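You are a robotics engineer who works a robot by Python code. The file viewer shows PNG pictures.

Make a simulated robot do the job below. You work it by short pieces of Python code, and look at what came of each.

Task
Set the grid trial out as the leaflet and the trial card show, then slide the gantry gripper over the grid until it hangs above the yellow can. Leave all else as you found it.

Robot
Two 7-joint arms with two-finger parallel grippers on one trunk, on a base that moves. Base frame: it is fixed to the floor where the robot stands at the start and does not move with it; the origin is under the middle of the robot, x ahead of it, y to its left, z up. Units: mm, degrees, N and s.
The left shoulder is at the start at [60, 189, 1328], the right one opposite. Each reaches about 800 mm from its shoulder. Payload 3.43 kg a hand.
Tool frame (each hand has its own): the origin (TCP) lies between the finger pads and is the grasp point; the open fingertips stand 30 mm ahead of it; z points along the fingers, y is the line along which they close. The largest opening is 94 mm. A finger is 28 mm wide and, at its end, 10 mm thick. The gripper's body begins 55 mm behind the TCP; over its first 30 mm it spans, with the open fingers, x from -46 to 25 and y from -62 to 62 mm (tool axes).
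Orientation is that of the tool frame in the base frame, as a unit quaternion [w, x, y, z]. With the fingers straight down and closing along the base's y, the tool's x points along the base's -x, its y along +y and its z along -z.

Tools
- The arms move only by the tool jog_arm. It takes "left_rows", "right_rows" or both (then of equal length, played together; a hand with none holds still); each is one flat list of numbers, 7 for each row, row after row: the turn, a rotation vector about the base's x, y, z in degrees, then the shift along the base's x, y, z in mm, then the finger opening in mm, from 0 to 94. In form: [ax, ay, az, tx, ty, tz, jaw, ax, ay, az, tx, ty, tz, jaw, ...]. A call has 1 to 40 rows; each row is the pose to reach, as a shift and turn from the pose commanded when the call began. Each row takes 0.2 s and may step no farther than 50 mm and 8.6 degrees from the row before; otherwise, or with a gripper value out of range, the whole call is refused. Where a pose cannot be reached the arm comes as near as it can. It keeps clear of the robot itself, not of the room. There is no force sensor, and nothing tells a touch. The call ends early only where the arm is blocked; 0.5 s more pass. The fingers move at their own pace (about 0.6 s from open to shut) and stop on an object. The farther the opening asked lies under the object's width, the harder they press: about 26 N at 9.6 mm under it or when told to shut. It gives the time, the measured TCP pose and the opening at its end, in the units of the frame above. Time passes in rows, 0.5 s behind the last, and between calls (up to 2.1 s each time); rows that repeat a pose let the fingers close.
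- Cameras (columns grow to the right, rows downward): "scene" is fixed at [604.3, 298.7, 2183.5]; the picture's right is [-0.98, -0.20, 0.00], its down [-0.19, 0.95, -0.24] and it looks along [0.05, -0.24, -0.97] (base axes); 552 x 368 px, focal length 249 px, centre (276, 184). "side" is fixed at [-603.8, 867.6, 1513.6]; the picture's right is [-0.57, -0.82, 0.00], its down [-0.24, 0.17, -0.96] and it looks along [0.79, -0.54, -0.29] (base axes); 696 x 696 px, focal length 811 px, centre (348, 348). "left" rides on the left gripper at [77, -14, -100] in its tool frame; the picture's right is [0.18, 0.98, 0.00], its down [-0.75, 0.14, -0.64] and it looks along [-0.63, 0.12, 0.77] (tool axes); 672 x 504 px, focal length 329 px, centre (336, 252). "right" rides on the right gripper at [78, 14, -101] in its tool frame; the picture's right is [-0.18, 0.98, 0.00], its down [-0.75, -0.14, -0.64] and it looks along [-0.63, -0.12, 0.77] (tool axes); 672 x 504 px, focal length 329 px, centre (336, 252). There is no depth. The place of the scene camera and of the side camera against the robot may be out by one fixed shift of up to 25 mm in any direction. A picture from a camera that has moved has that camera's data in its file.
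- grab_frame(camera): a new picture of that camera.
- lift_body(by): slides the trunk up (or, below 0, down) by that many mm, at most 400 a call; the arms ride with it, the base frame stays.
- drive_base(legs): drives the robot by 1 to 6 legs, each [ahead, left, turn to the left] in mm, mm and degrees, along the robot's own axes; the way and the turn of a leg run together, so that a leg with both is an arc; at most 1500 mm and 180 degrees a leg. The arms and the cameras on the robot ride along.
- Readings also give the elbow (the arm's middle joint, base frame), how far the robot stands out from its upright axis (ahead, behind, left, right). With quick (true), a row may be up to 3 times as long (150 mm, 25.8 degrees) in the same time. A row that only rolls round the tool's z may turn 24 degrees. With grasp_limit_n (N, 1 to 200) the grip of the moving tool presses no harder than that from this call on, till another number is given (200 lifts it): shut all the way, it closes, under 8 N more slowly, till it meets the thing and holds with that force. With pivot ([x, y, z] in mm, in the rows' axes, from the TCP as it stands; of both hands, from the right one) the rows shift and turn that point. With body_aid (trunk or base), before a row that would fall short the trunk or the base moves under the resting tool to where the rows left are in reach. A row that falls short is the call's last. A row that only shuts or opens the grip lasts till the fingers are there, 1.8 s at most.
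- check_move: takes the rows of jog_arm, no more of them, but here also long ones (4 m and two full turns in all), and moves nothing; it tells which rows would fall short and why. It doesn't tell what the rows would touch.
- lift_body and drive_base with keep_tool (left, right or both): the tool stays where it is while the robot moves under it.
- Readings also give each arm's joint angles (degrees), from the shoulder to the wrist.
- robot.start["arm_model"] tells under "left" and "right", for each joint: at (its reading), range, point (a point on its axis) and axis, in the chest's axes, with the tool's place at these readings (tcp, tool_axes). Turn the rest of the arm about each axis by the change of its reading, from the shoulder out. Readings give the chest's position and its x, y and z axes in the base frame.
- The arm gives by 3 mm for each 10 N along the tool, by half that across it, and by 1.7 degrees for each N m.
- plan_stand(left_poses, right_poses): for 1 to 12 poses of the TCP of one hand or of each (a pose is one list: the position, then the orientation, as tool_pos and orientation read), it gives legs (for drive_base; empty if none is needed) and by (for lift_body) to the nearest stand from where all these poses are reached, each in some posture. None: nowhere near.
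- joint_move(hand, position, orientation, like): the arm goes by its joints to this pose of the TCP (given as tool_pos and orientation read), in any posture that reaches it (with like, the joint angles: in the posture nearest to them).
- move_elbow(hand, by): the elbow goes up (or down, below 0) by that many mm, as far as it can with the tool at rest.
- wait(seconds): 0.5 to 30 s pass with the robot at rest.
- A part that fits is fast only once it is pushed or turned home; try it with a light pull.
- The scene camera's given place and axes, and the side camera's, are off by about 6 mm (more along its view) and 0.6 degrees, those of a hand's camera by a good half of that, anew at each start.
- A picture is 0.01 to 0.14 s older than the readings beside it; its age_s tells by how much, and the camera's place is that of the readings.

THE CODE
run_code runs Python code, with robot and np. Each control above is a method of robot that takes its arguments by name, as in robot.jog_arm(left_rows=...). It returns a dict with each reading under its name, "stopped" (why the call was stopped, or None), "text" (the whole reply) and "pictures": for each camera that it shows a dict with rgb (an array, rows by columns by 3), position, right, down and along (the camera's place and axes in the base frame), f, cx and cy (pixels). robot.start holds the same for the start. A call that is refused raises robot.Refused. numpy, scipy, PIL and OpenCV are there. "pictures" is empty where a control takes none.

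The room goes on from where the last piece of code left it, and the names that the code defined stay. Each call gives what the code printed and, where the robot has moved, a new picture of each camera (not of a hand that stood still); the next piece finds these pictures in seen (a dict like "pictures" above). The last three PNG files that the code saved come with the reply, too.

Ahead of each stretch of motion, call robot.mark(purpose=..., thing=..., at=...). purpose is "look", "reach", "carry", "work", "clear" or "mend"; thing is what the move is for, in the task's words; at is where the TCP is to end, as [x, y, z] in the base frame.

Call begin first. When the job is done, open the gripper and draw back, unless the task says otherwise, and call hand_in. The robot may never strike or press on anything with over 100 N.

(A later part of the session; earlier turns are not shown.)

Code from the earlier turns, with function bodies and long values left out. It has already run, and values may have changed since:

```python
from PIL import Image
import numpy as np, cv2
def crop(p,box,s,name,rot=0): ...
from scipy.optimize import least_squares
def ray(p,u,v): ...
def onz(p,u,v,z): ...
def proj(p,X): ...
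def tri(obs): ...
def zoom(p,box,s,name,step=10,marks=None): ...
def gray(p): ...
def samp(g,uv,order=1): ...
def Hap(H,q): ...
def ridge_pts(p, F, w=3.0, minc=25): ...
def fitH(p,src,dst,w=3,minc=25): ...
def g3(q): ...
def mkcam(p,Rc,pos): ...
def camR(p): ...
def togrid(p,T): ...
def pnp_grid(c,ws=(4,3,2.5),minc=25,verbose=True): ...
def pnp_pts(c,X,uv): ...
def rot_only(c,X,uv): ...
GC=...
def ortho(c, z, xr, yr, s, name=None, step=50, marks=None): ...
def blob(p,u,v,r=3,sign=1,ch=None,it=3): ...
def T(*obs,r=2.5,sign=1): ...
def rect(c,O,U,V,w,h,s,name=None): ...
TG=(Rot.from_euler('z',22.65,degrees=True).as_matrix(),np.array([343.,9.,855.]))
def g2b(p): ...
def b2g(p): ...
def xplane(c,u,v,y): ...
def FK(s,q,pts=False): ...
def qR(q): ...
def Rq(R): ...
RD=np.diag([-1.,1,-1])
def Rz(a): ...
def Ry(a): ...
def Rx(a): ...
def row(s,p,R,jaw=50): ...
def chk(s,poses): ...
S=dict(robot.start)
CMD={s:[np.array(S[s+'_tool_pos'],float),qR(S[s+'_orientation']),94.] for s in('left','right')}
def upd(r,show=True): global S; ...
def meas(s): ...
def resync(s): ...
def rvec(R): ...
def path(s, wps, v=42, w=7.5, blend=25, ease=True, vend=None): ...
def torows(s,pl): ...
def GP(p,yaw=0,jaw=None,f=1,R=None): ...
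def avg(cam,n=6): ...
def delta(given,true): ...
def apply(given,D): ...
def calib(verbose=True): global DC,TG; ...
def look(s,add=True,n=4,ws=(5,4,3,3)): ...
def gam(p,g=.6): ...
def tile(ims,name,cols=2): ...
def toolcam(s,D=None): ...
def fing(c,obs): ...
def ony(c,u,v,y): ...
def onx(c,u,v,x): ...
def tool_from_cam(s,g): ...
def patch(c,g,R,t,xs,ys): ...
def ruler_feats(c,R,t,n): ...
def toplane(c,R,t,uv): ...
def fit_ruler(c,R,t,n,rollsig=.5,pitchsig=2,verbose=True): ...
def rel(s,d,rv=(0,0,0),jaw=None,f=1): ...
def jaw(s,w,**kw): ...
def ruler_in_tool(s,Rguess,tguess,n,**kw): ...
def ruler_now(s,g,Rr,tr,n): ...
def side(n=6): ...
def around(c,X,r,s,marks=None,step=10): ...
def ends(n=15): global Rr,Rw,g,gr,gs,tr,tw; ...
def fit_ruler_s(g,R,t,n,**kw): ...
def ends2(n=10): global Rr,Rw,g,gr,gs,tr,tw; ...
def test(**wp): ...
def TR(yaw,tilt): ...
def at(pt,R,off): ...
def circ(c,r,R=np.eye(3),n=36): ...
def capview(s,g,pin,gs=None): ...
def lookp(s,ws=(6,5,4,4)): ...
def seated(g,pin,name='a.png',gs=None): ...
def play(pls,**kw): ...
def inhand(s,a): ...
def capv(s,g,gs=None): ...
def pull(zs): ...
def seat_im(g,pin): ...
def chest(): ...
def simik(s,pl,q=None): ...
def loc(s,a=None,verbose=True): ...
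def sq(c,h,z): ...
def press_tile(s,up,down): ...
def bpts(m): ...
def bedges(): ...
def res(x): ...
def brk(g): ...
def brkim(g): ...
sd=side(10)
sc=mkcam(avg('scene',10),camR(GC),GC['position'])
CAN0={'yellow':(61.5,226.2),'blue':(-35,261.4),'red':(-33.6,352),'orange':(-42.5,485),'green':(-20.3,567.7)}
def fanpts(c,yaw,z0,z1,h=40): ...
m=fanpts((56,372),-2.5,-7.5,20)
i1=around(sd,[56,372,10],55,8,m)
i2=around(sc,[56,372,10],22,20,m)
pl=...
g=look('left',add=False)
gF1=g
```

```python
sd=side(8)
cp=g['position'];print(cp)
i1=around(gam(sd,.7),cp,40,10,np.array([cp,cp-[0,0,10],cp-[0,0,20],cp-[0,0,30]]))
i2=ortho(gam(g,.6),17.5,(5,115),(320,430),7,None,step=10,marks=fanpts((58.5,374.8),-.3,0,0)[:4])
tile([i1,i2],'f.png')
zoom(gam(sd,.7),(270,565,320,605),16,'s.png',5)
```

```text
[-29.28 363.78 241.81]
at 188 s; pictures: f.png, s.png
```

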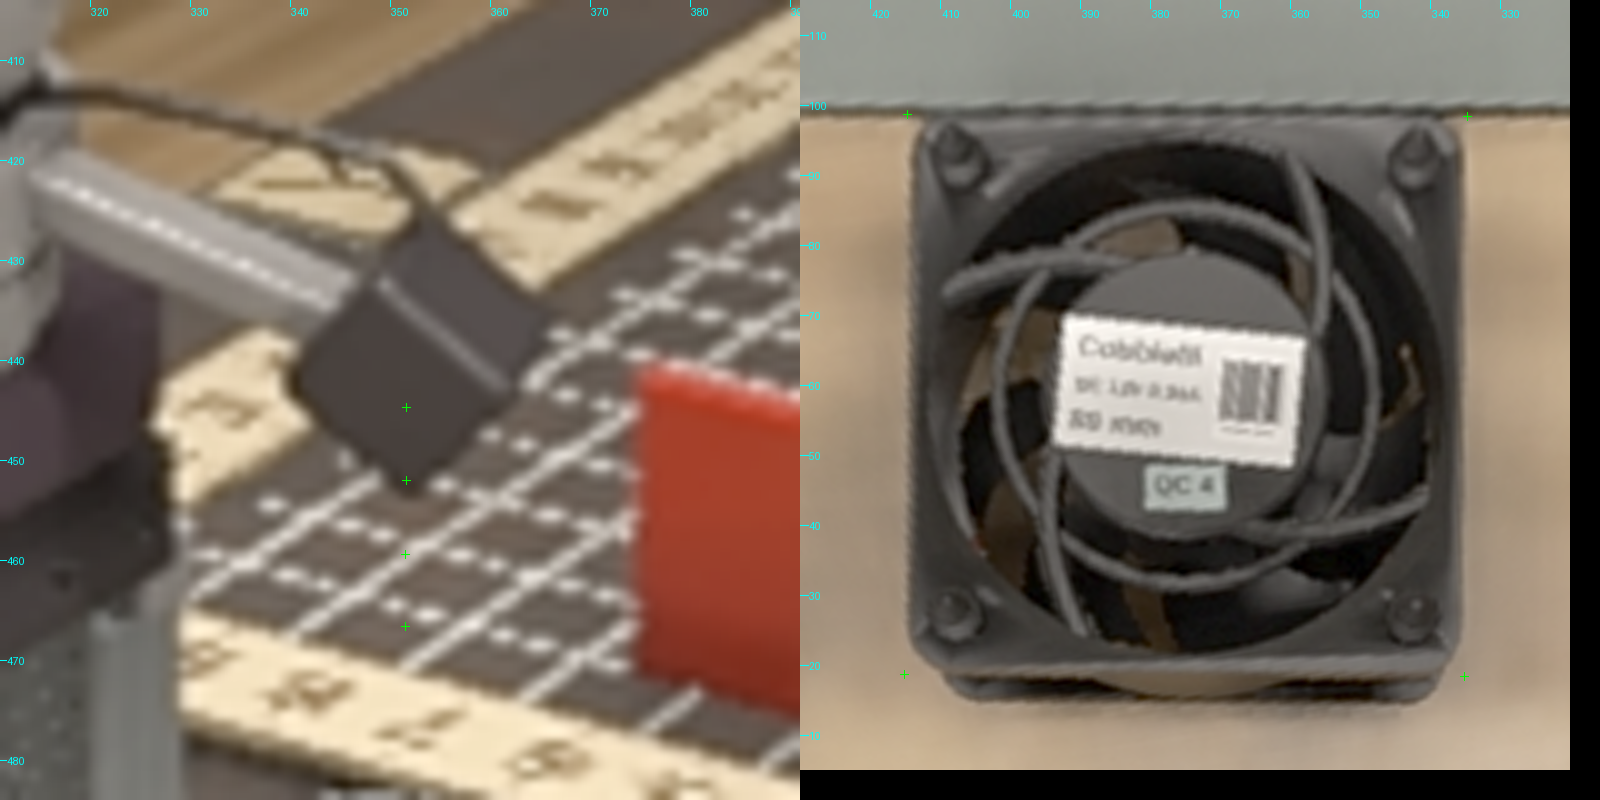

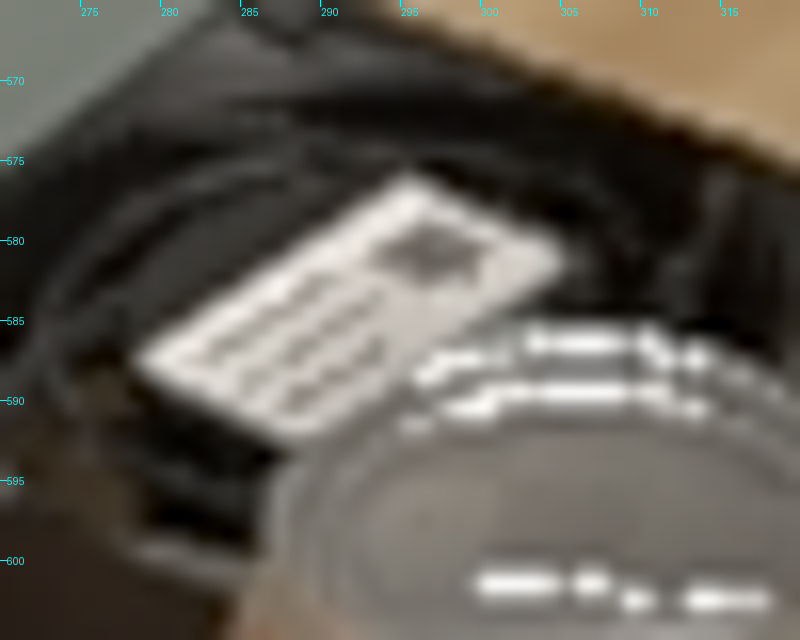

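```python
play({'left':path('left',[GP((59,375,70),-.3,94),GP((59,375,28),-.3,94,.6)])})
g=look('left',add=False); gF2=g
print(tool_from_cam('left',g)[0])
i2=ortho(gam(g,.6),17.5,(5,115),(310,440),7,'o.png',step=10,marks=fanpts((59,374.7),-.3,0,0)[:4])
```

```text
left t 189.5 grid [ 60.16 374.84  28.27] err [1.13 0.3  0.27] [ 0.09  0.14 -0.29] w 94.0 q [68.9, 50.1, 36.7, 82.0, -1.0, 11.2, -55.9]
[ 59.94 373.87  27.27]
at 189 s; pictures: scene, left, side, o.png
```

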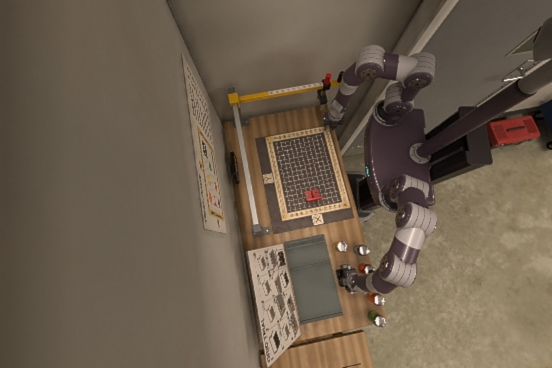

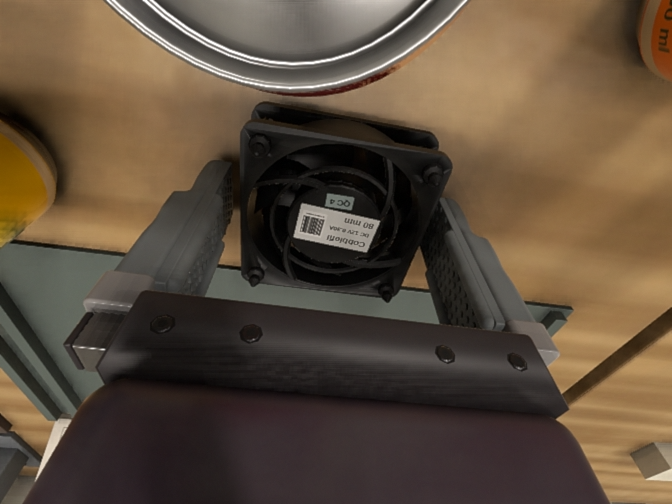

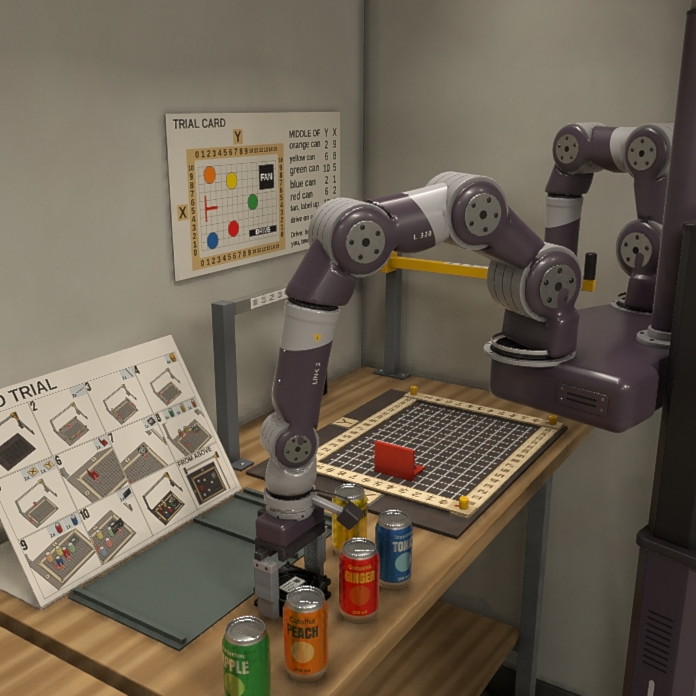

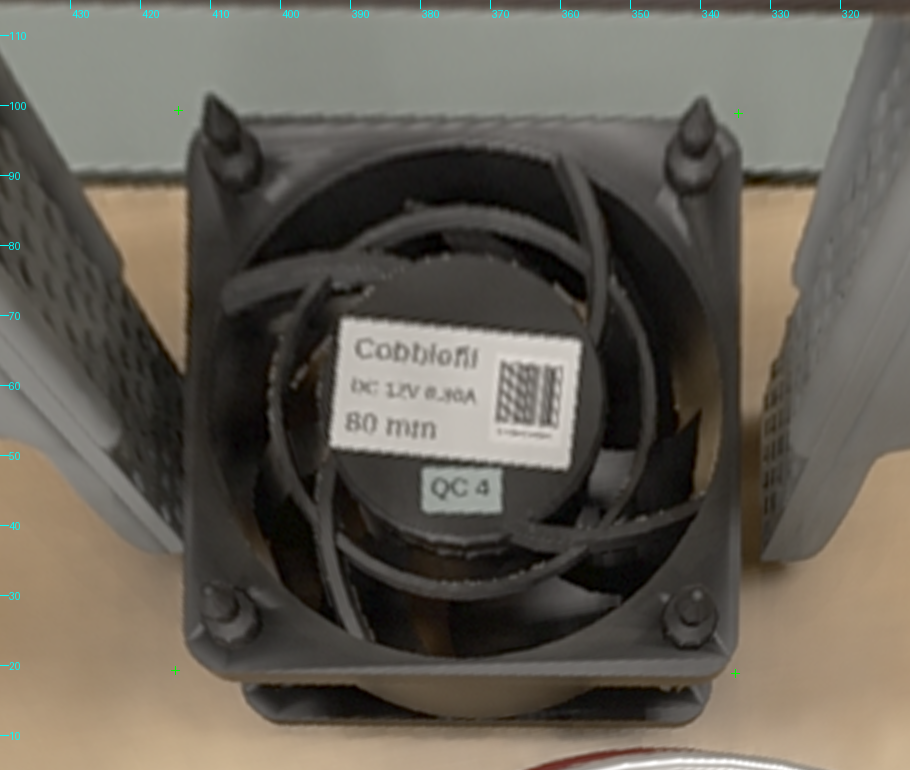

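```python
jaw('left',60)
g=look('left',add=False); gF3=g
pF,RF=tool_from_cam('left',g); print(pF)
i1=ortho(gam(g,.6),17.5,(5,115),(310,440),7,None,step=10,marks=fanpts((59,374.),-.3,0,0)[:4])
if 76<S['left_width']<82:
    robot.mark(purpose="carry",thing="fan",at=g2b((204.5,-330.2,35)).tolist())
    play({'left':path('left',[GP((62,375,150),-.3,60),GP((110,250,165),0,60),GP((195,-260,130),0,60),GP((204.5,-330.2,85),0,60),GP((204.5,-330.2,48),0,60,.6)])})
    g=loc('left'); p,R=tool_from_cam('left',g); print(p,rvec(R@RD.T))
    zt=17.5+p[2]-pF[2]
    i2=ortho(gam(g,.6),zt,(148,258),(-395,-265),7,None,step=10,marks=fanpts((203.2,-330.2),0,0,0)[:4])
    tile([i1,i2],'o.png')
```

```text
left t 190.0 grid [ 60.62 374.65  27.97] err [ 1.63  0.3  -0.03] [-0.02  0.11  0.3 ] w 79.4 q [68.8, 50.1, 36.6, 81.9, -1.0, 11.2, -55.3]
[ 59.94 373.1   27.76]
left t 195.9 grid [ 204.89 -329.62   47.68] err [ 0.14  0.69 -0.32] [-0.  0. -0.] w 79.4 q [-36.0, 75.2, 13.9, 46.7, -0.1, 44.0, 48.6]
loc left 73 11 shift [ 1.1  -0.91 -0.87] [ 0.04 -0.    0.06] med 0.24
[ 203.64 -330.32   46.9 ] [0.03 0.04 0.  ]
at 196 s; pictures: scene, left, side, o.png
```

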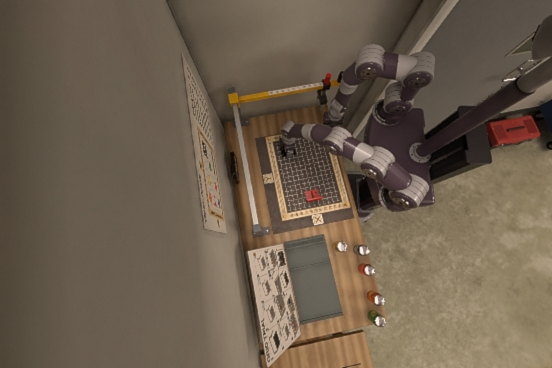

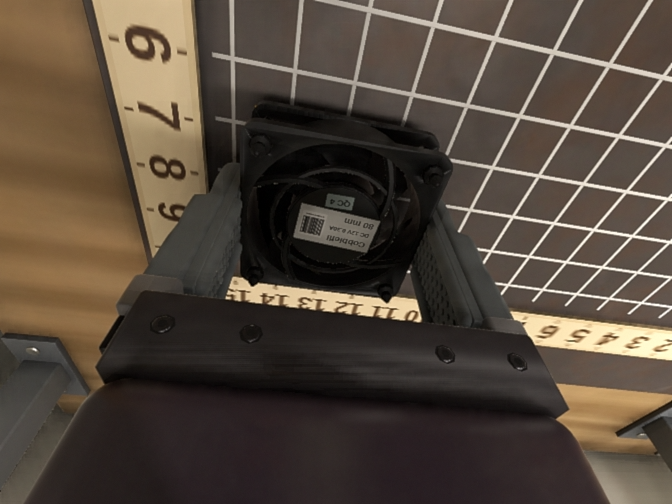

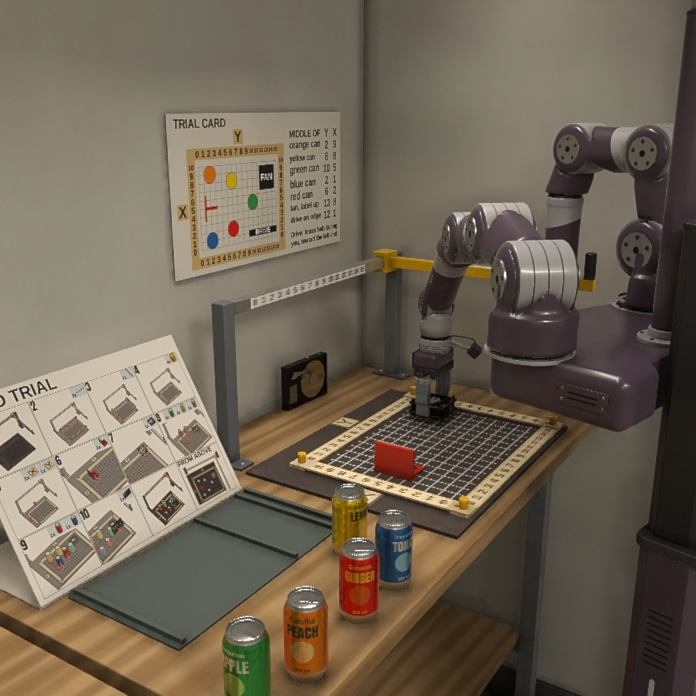

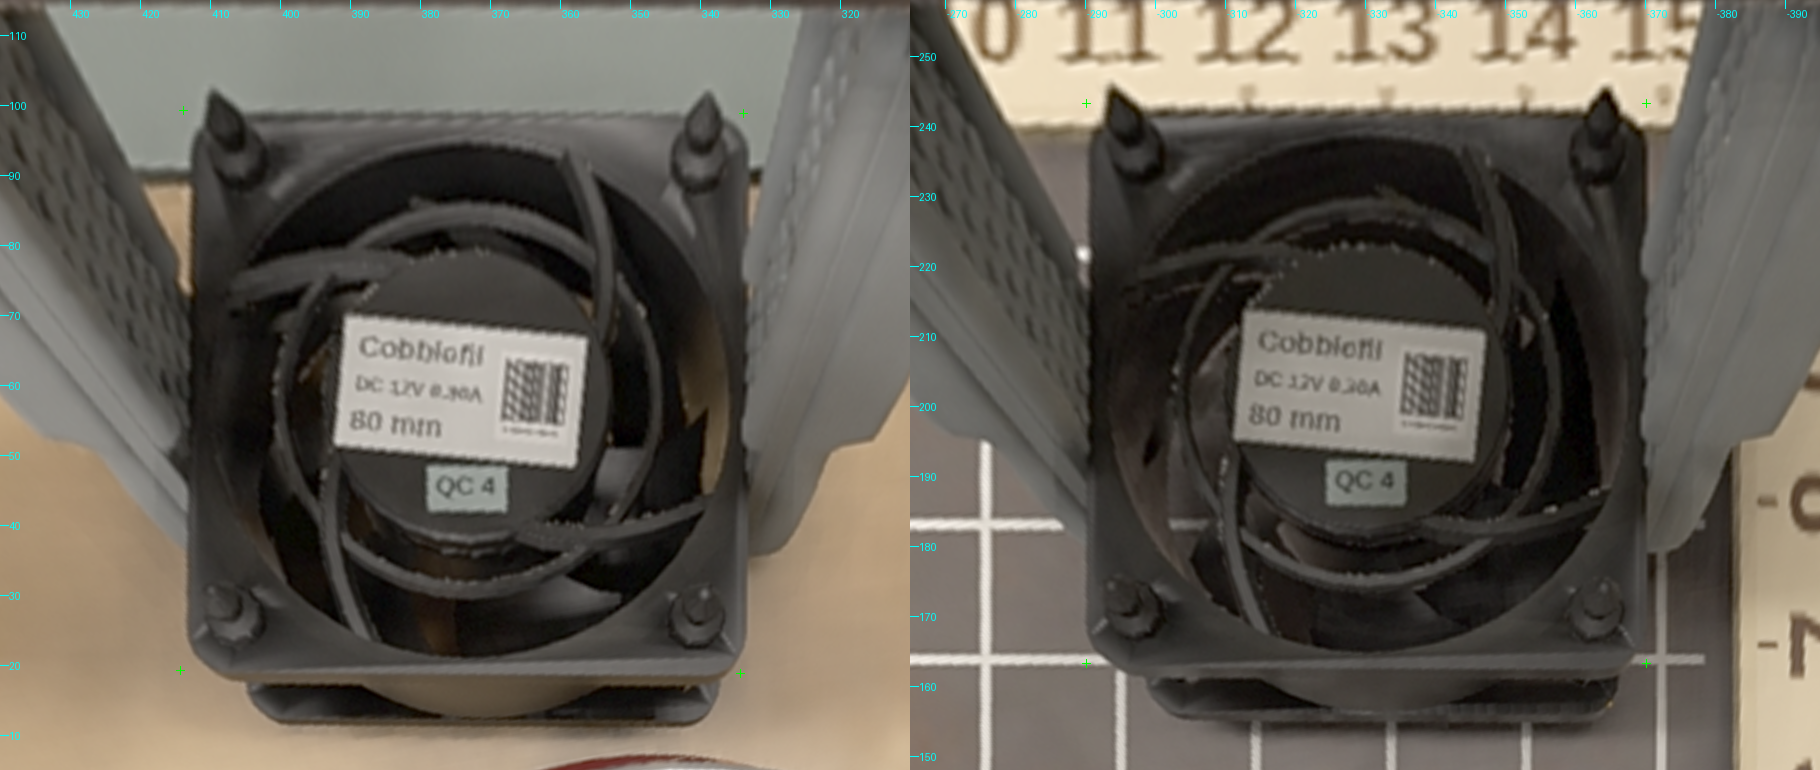

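```python
robot.mark(purpose="carry",thing="fan",at=g2b((205.6,-330.2,35.5)).tolist())
play({'left':path('left',[rel('left',(1.1,0,-12.3),f=.25)],blend=10)})
robot.mark(purpose="clear",thing="fan",at=g2b((205,-330,100)).tolist())
jaw('left',92)
g=loc('left'); p,R=tool_from_cam('left',g); print(p)
i2=ortho(gam(g,.6),25,(148,258),(-395,-265),7,'o.png',step=10,marks=fanpts((203.2,-330.2),0,0,0)[:4])
wp=[GP((205,-330,85),0,92),GP((200,-240,150),5,88),GP((190,80,165),30,82),GP((90,420,165),60,80),GP((-19,569,150),72,80),GP((-19,569,70),72,80,.7)]
print(test(left=wp)); print(simik('left',path('left',wp)).round(0)[::3])
```

```text
left t 196.8 grid [ 205.35 -329.05   36.28] err [-0.68  0.96  0.58] [ 0.11  0.02 -0.  ] w 79.4 q [-35.9, 77.7, 13.3, 44.9, -0.1, 44.1, 48.5]
left t 197.3 grid [ 205.26 -329.01   36.18] err [-0.78  0.96  0.48] [ 0.2   0.16 -0.  ] w 92.6 q [-35.9, 77.8, 13.2, 44.8, -0.1, 44.2, 48.5]
loc left 64 16 shift [-0.52  0.1   0.52] [ 0.1  -0.04  0.04] med 0.27
[ 204.54 -329.43   34.93]
every row is in reach
[[-36.  76.  13.  46.  -0.  45.  48.   0.]
 [-31.  51.  22.  69.  -0.  38.  47.   0.]
 [-19.  34.  30.  88.  -0.  27.  44.   0.]
 [ -2.  25.  35.  99.   0.  20.  36.   0.]
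 [ 19.  22.  36. 103.   0.  18.  25.   0.]
 [ 41.  23.  36. 103.   0.  18.  14.   0.]
 [ 60.  29.  32.  94.   0.  25.   6.   0.]
 [ 75.  40.  25.  80.   0.  34.   1.   0.]
 [ 87.  55.  17.  63.   0.  45.  -4.   0.]
 [ 89.  68.  15.  53.   0.  43.  -4.   0.]]
at 197 s; pictures: scene, left, side, o.png
```

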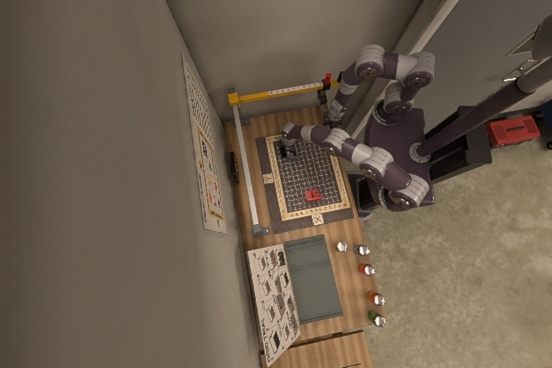

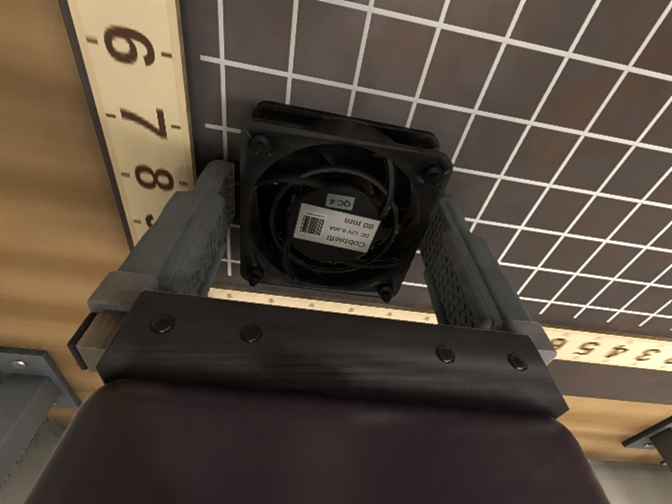

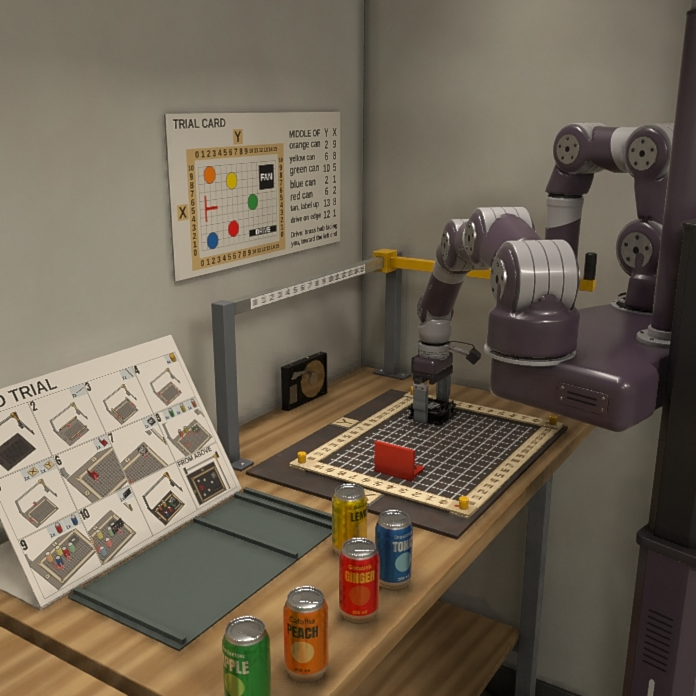

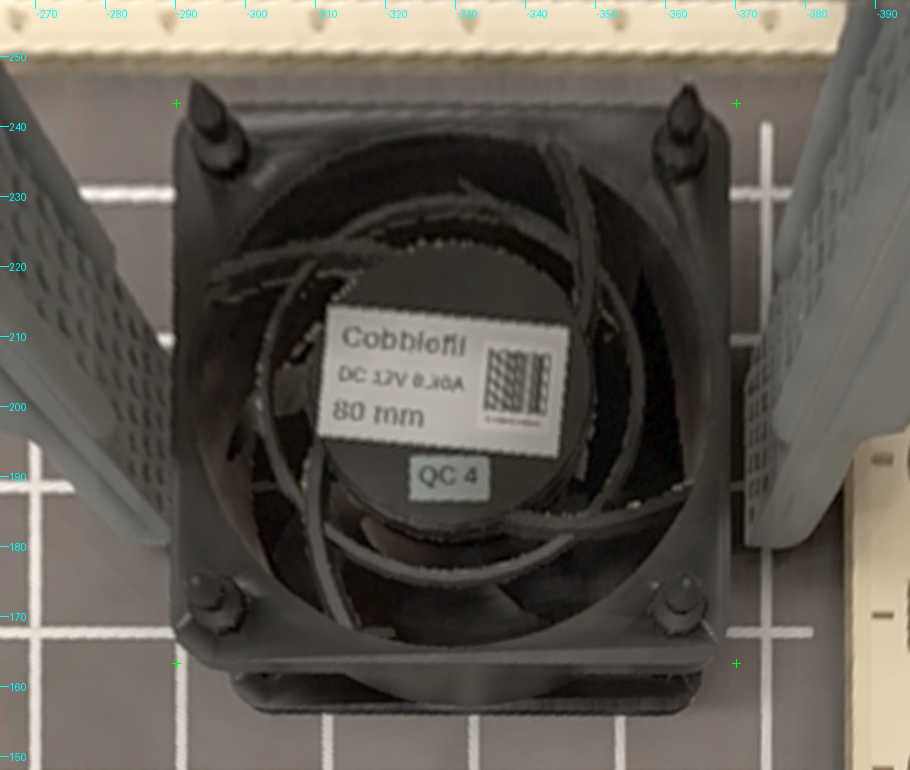

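```python
sd=side(10)
def canpts(c,z0=-7.5,h=101,rr=23.5,rb=26.5,n=16):
    return np.r_[circ([c[0],c[1],z0+h],rr,n=n),circ([c[0],c[1],z0+h-12],rb,n=n),circ([c[0],c[1],z0+6],rb,n=n)]
ims=[]
for k in ['green','orange','yellow']:
    c=CAN0[k]; ims.append(around(gam(sd,.8),[c[0],c[1],50],55,5,canpts(c)))
c=CAN0['yellow']; ims.append(zoom(gF1,(0,40,180,220),3.05,None,20,proj(gF1,canpts(c))))
c=CAN0['orange']; ims.append(zoom(gF1,(492,0,672,180),3.05,None,20,proj(gF1,np.r_[canpts(c),canpts(CAN0['green'])])))
c=CAN0['red']; ims.append(zoom(gF1,(225,0,405,180),3.05,None,20,proj(gF1,canpts(c))))
tile(ims,'c.png',3)
```

```text
at 197 s; pictures: c.png
```

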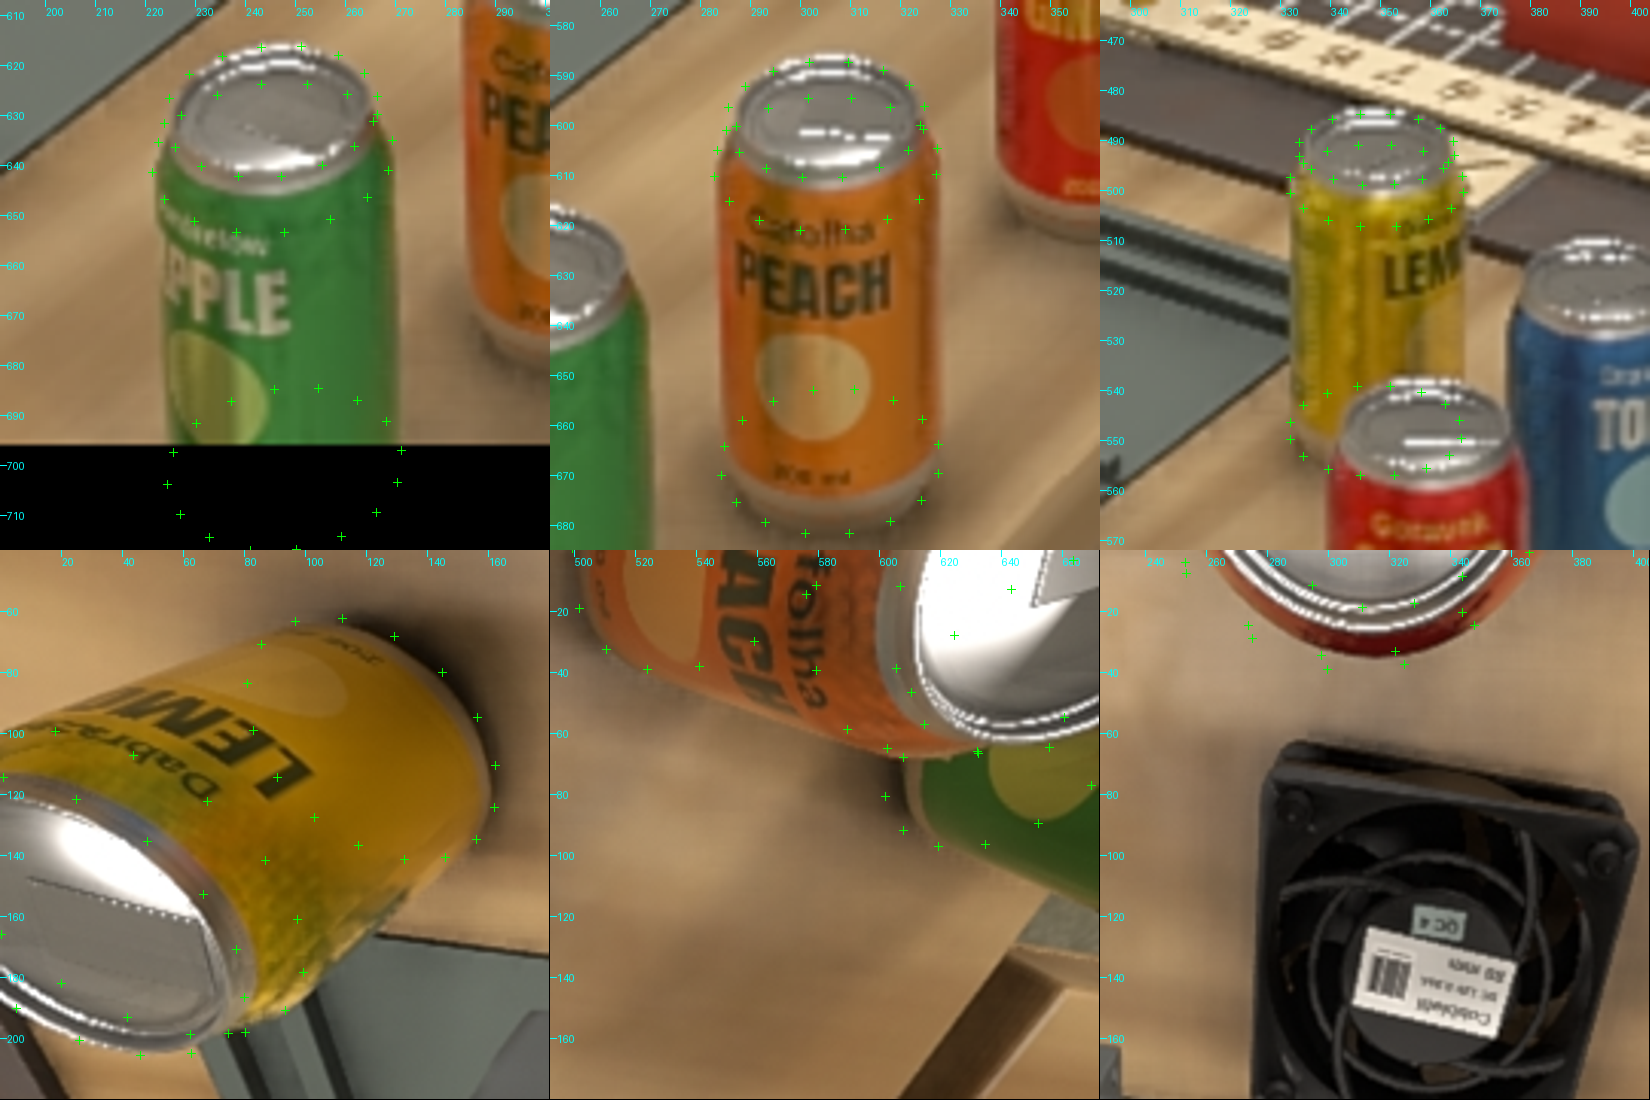

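```python
robot.mark(purpose="reach",thing="green can",at=g2b((-19.5,570,70)).tolist())
wp=[GP((205,-329.5,85),0,92),GP((200,-240,150),5,88),GP((190,80,165),30,82),GP((90,420,165),60,80),GP((-19.5,570,152),72,80),GP((-19.5,570,70),72,80,.7)]
play({'left':path('left',wp)})
g=look('left',add=False); gG=g
p,R=tool_from_cam('left',g); print(p)
c=(-19.5,570)
ortho(gam(g,.9),94,(c[0]-45,c[0]+45),(c[1]-45,c[1]+45),9,'o.png',step=10,marks=circ([*c,0],23,n=24))
```

```text
left t 204.3 grid [-21.7  569.72  69.96] err [-1.92 -1.12 -0.04] [ 0.08 -0.08 -0.23] w 79.8 q [88.8, 68.3, 17.4, 51.8, 0.1, 42.4, -4.5]
[-21.8  569.24  69.61]
at 204 s; pictures: scene, left, side, o.png
```

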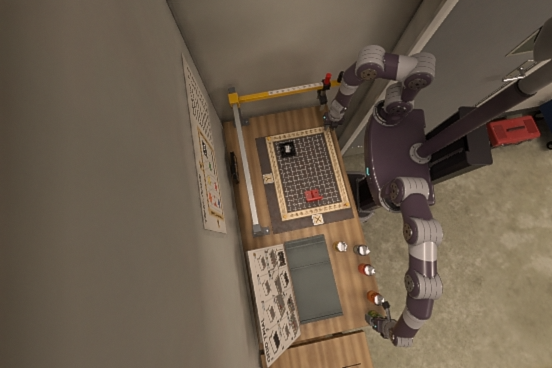

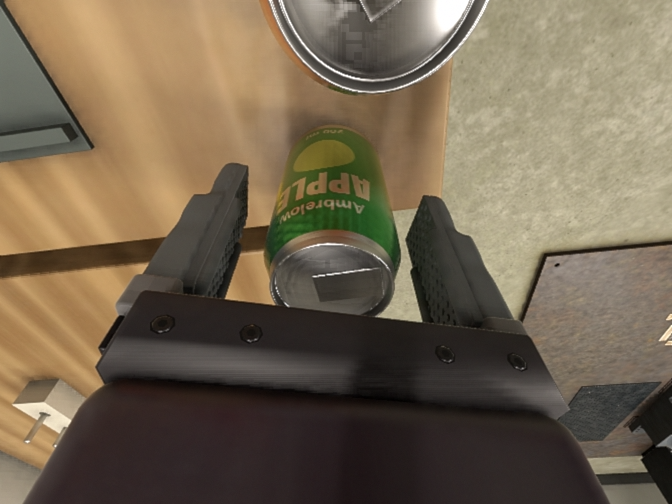

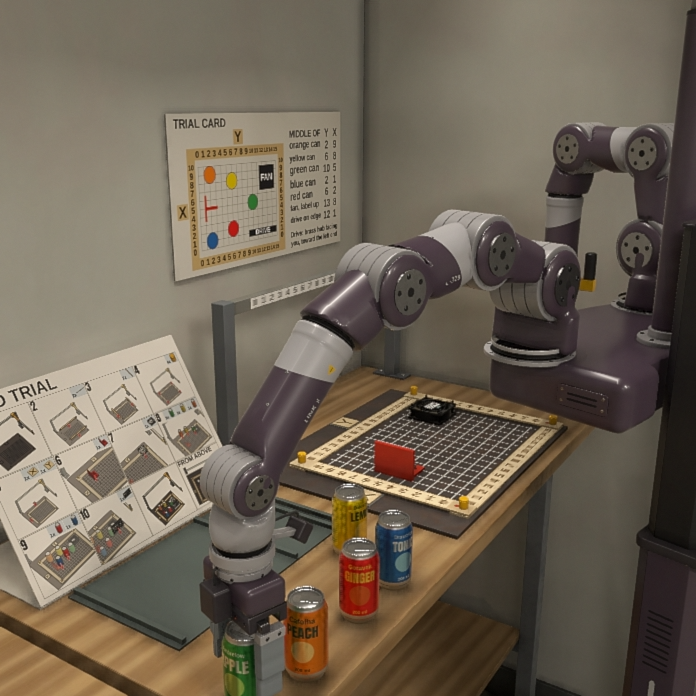

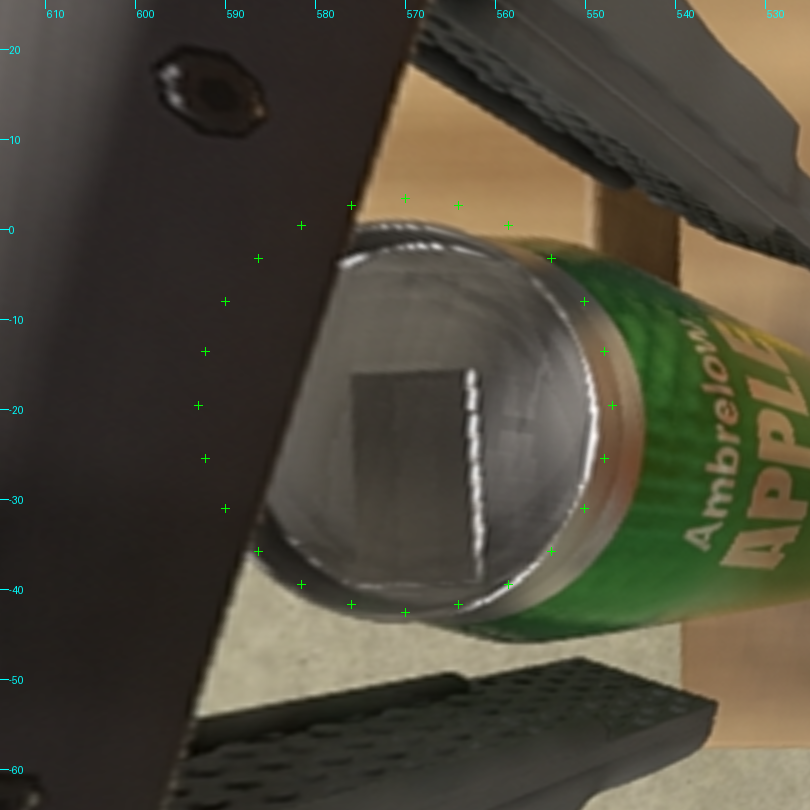

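```python
def rimfit(g,c,z,name=None):
    # bright rim ridge -> circle on plane z
    G=gray(g);a=np.radians(np.arange(0,360,3.));c=np.array(c,float)
    pT,RT=tool_from_cam('left',g)
    for it in range(2):
        P=[]
        for t in a:
            d=np.array([np.cos(t),np.sin(t)]);rs=np.arange(17.5,26,.1)
            X=np.c_[c+rs[:,None]*d,np.full(len(rs),z)]
            if (RT.T@(X[45]-pT))[0]<-6: continue
            v=samp(G,proj(g,X),1);k=np.argmax(v)
            if 3<k<len(rs)-4 and v[k]>170: P.append(X[k,:2])
        P=np.array(P)
        if len(P)<8: break
        so=least_squares(lambda x:np.r_[np.linalg.norm(P-x[:2],axis=1)-x[2],(x[2]-21.5)*2],[*c,21.5],loss='soft_l1',f_scale=.4);c=so.x[:2]
    return c
def canim(g,c,z): return ortho(gam(g,.9),z,(c[0]-40,c[0]+40),(c[1]-40,c[1]+40),9,None,step=10,marks=np.r_[circ([*c,0],22.2,n=24),[[*c,0]]])
jaw('left',35)
g=look('left',add=False); pG,RG=tool_from_cam('left',g); print(pG)
i1=canim(g,pG[:2],94)
if 48<S['left_width']<56:
    T=(127,-254)
    robot.mark(purpose="carry",thing="green can",at=g2b((*T,77)).tolist())
    play({'left':path('left',[GP((-18,571,130),72,35),GP((50,530,200),65,35),GP((190,130,195),25,35),GP((135,-215,160),-12,35),GP((T[0]+.5,T[1],125),-15,35),GP((T[0]+.5,T[1],88),-15,35,.6)])})
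    g=loc('left'); p,R=tool_from_cam('left',g); print(p,rvec(R@RD.T))
    zt=94+p[2]-pG[2]
    tile([i1,canim(g,T,zt)],'o.png')
```

```text
left t 204.9 grid [-21.35 569.78  69.46] err [-1.62 -0.92 -0.54] [-0.08 -0.08 -0.23] w 52.7 q [88.8, 68.5, 17.3, 51.6, 0.1, 42.6, -4.5]
[-21.41 569.35  69.1 ]
left t 211.3 grid [ 127.82 -255.26   89.98] err [ 0.78 -1.04  1.98] [ 0.13 -0.22 -0.16] w 52.6 q [-37.0, 45.0, 32.8, 77.8, -0.5, 24.2, 34.9]
loc left 140 13 shift [-0.18 -0.01  0.14] [-0.06 -0.06  0.04] med 0.19
[ 127.66 -253.68   89.08] [  0.09  -0.16 -15.05]
at 211 s; pictures: scene, left, side, o.png
```

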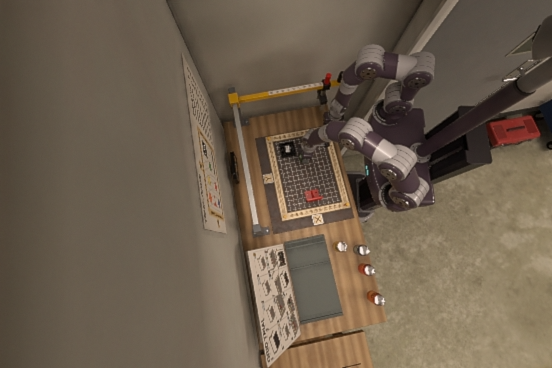

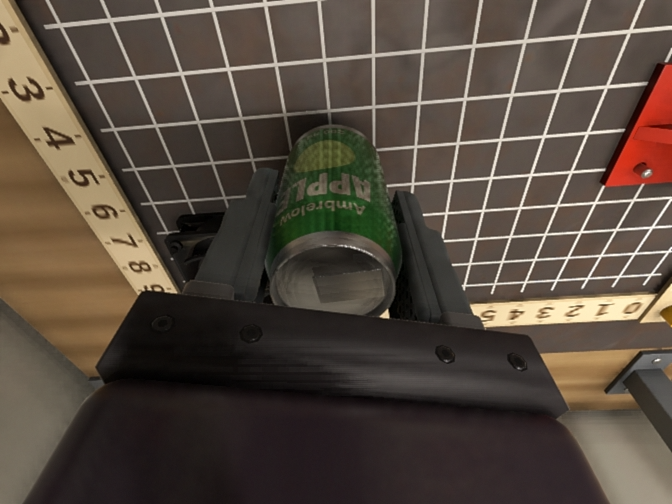

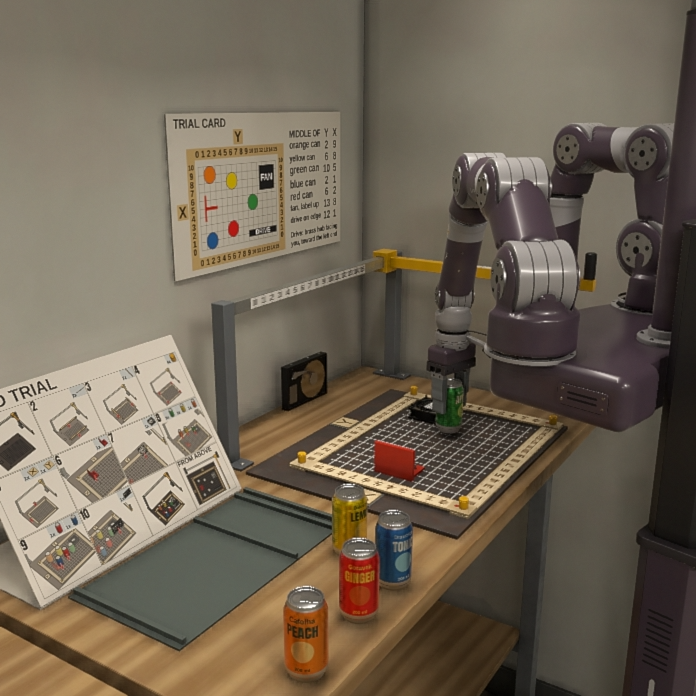

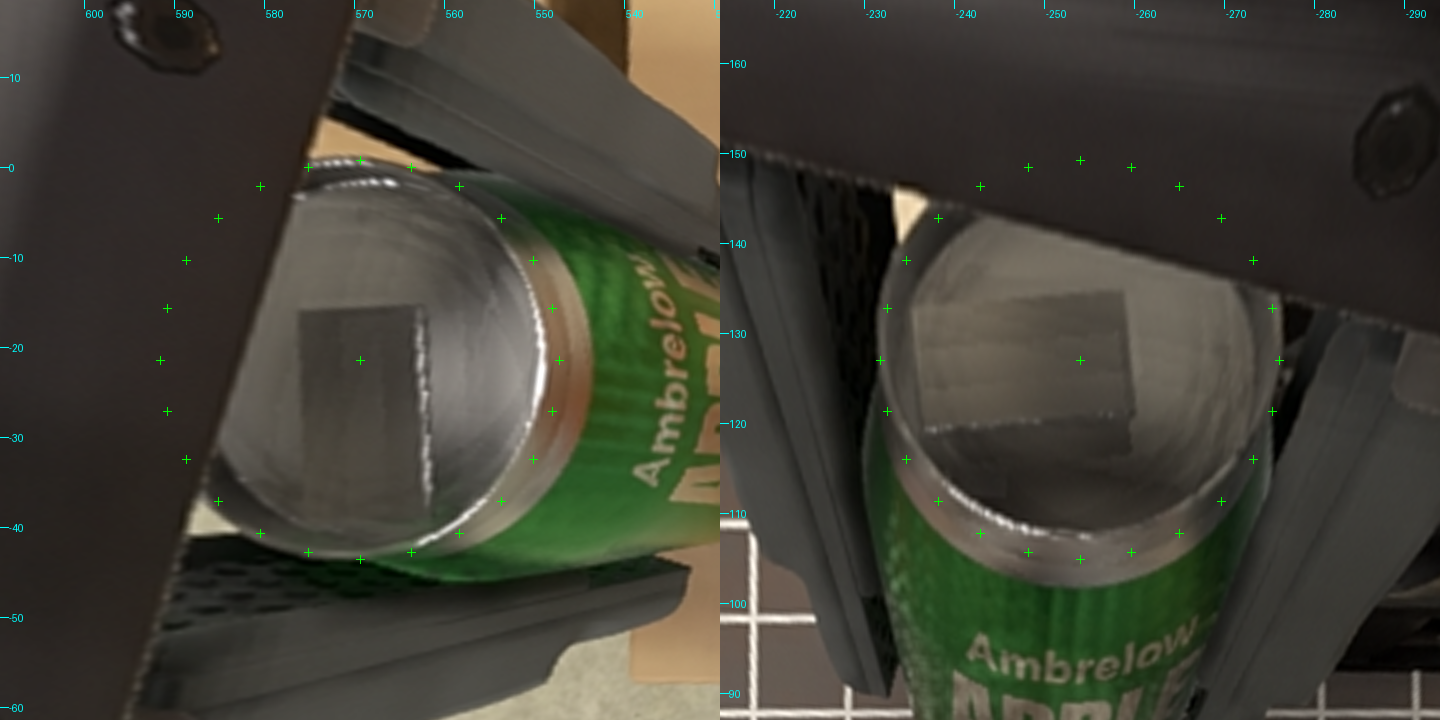

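```python
play({'left':path('left',[rel('left',(-1.3,-.3,-12.2),f=.25)],blend=10)})
robot.mark(purpose="clear",thing="green can",at=g2b((127,-254,160)).tolist())
jaw('left',74)
g=loc('left'); p,R=tool_from_cam('left',g); print(p)
def cancheck(g,T,name='o.png'):
    sd=side(6)
    i3=around(gam(sd,.8),[*T,50],45,8,np.r_[circ([*T,101.3],22.2,n=12),circ([*T,12],26.5,n=12)])
    i2=around(gam(g,.8),[*T,45],120,3,np.r_[circ([*T,101.3],22.2,n=24),circ([*T,8],26.5,n=24),circ([*T,88],26.5,n=24)],20)
    tile([canim(g,T,101.3),i2,i3],name,3)
cancheck(g,T)
```

```text
left t 212.0 grid [ 128.21 -253.04   77.78] err [1.37 1.94 1.98] [ 0.13 -0.22 -0.16] w 52.7 q [-37.1, 46.7, 33.2, 76.8, -0.6, 23.1, 35.1]
left t 212.5 grid [ 126.81 -252.77   76.78] err [-0.03  1.64  0.98] [ 0.23 -0.1  -0.16] w 73.8 q [-37.2, 46.8, 33.3, 76.8, -0.6, 22.9, 35.2]
loc left 138 10 shift [-0.05  0.53 -0.15] [ 0.08 -0.08  0.07] med 0.24
[ 124.65 -252.77   75.72]
at 213 s; pictures: scene, left, side
```

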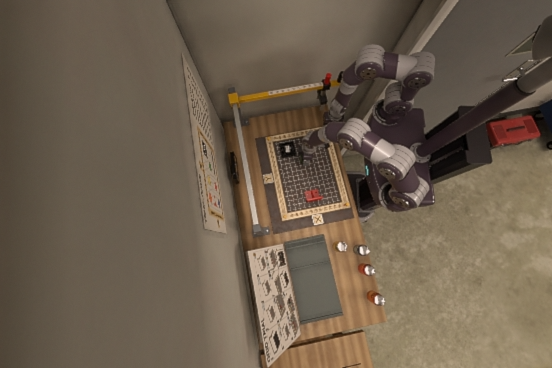

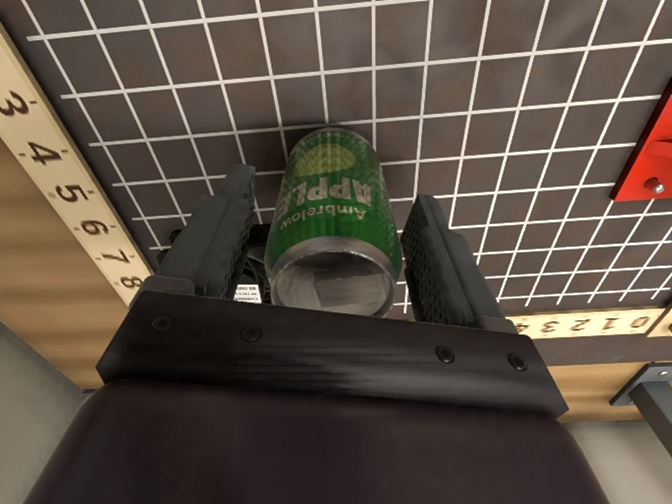

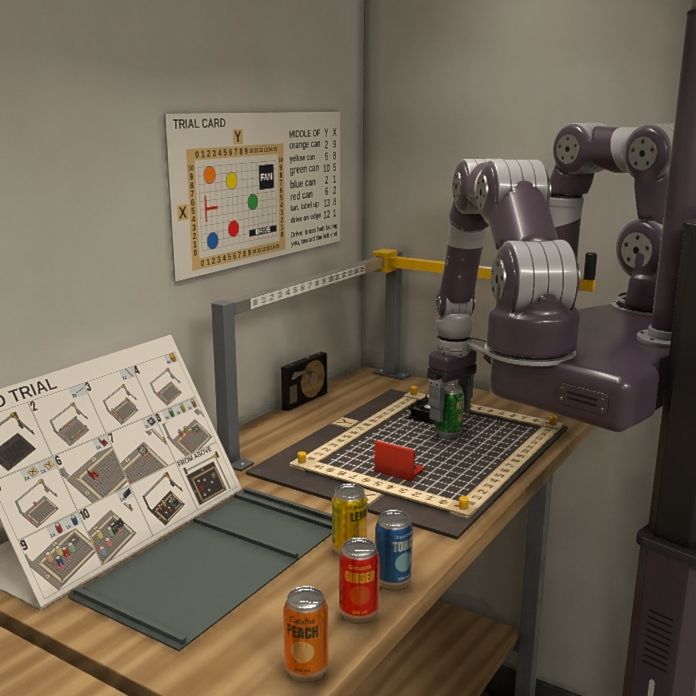

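```python
cancheck(g,T,'c.png')
```

```text
at 213 s; pictures: none, as the robot has not moved
```

```python
def cancheck(g,T,name='o.png'):
    sd=side(6)
    i3=around(gam(sd,.8),[*T,50],45,8,np.r_[circ([*T,101.3],22.2,n=12),circ([*T,12],26.5,n=12)])
    i2=around(gam(g,.8),[*T,45],120,3,np.r_[circ([*T,101.3],22.2,n=24),circ([*T,8],26.5,n=24),circ([*T,88],26.5,n=24)],20)
    tile([i.resize((560,560),Image.LANCZOS) for i in(canim(g,T,101.3),i2,i3)],name,3)
cancheck(g,T,'c.png')
```

```text
at 213 s; pictures: c.png
```

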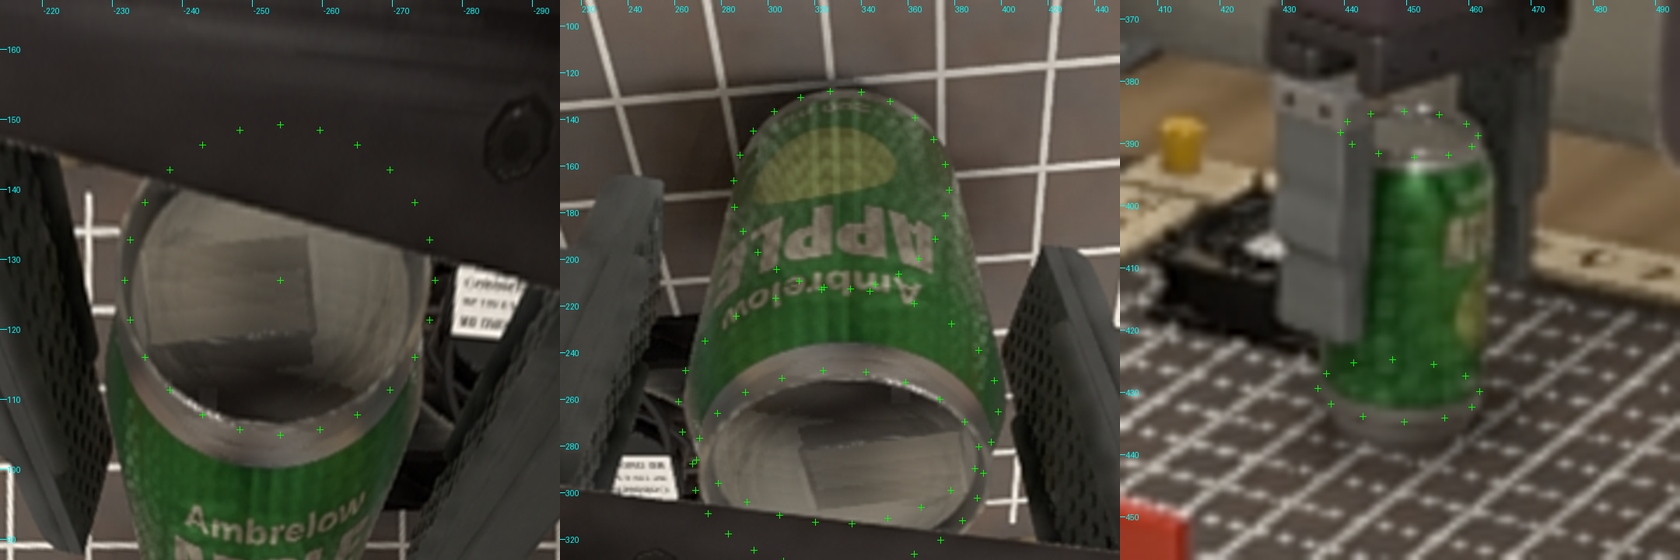

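```python
def fetch(name,c,yaw,pre,jw=78):
    global pG,RG,gG
    robot.mark(purpose="reach",thing=name+" can",at=g2b((*c,70)).tolist())
    p0=b2g(CMD['left'][0]);y0=rvec(TG[0].T@CMD['left'][1]@RD.T)[2]
    wp=[GP((p0[0],p0[1],158),y0,CMD['left'][2])]+[GP(q,y,jw) for q,y in pre]+[GP((*c,152),yaw,jw),GP((*c,70),yaw,jw,.7)]
    play({'left':path('left',wp)})
    gG=look('left',add=False);pG,RG=tool_from_cam('left',gG);print(pG)
    canim(gG,pG[:2],94).save('o.png')
fetch('yellow',(61,226.5),20,[((115,0,165),0)])
```

```text
left t 217.4 grid [ 61.43 227.71  71.87] err [-0.07  1.28  1.87] [ 0.04 -0.11  0.08] w 77.7 q [50.7, 30.1, 49.9, 103.4, -2.1, -3.4, -16.0]
[ 61.88 226.61  70.4 ]
at 217 s; pictures: scene, left, side, o.png
```

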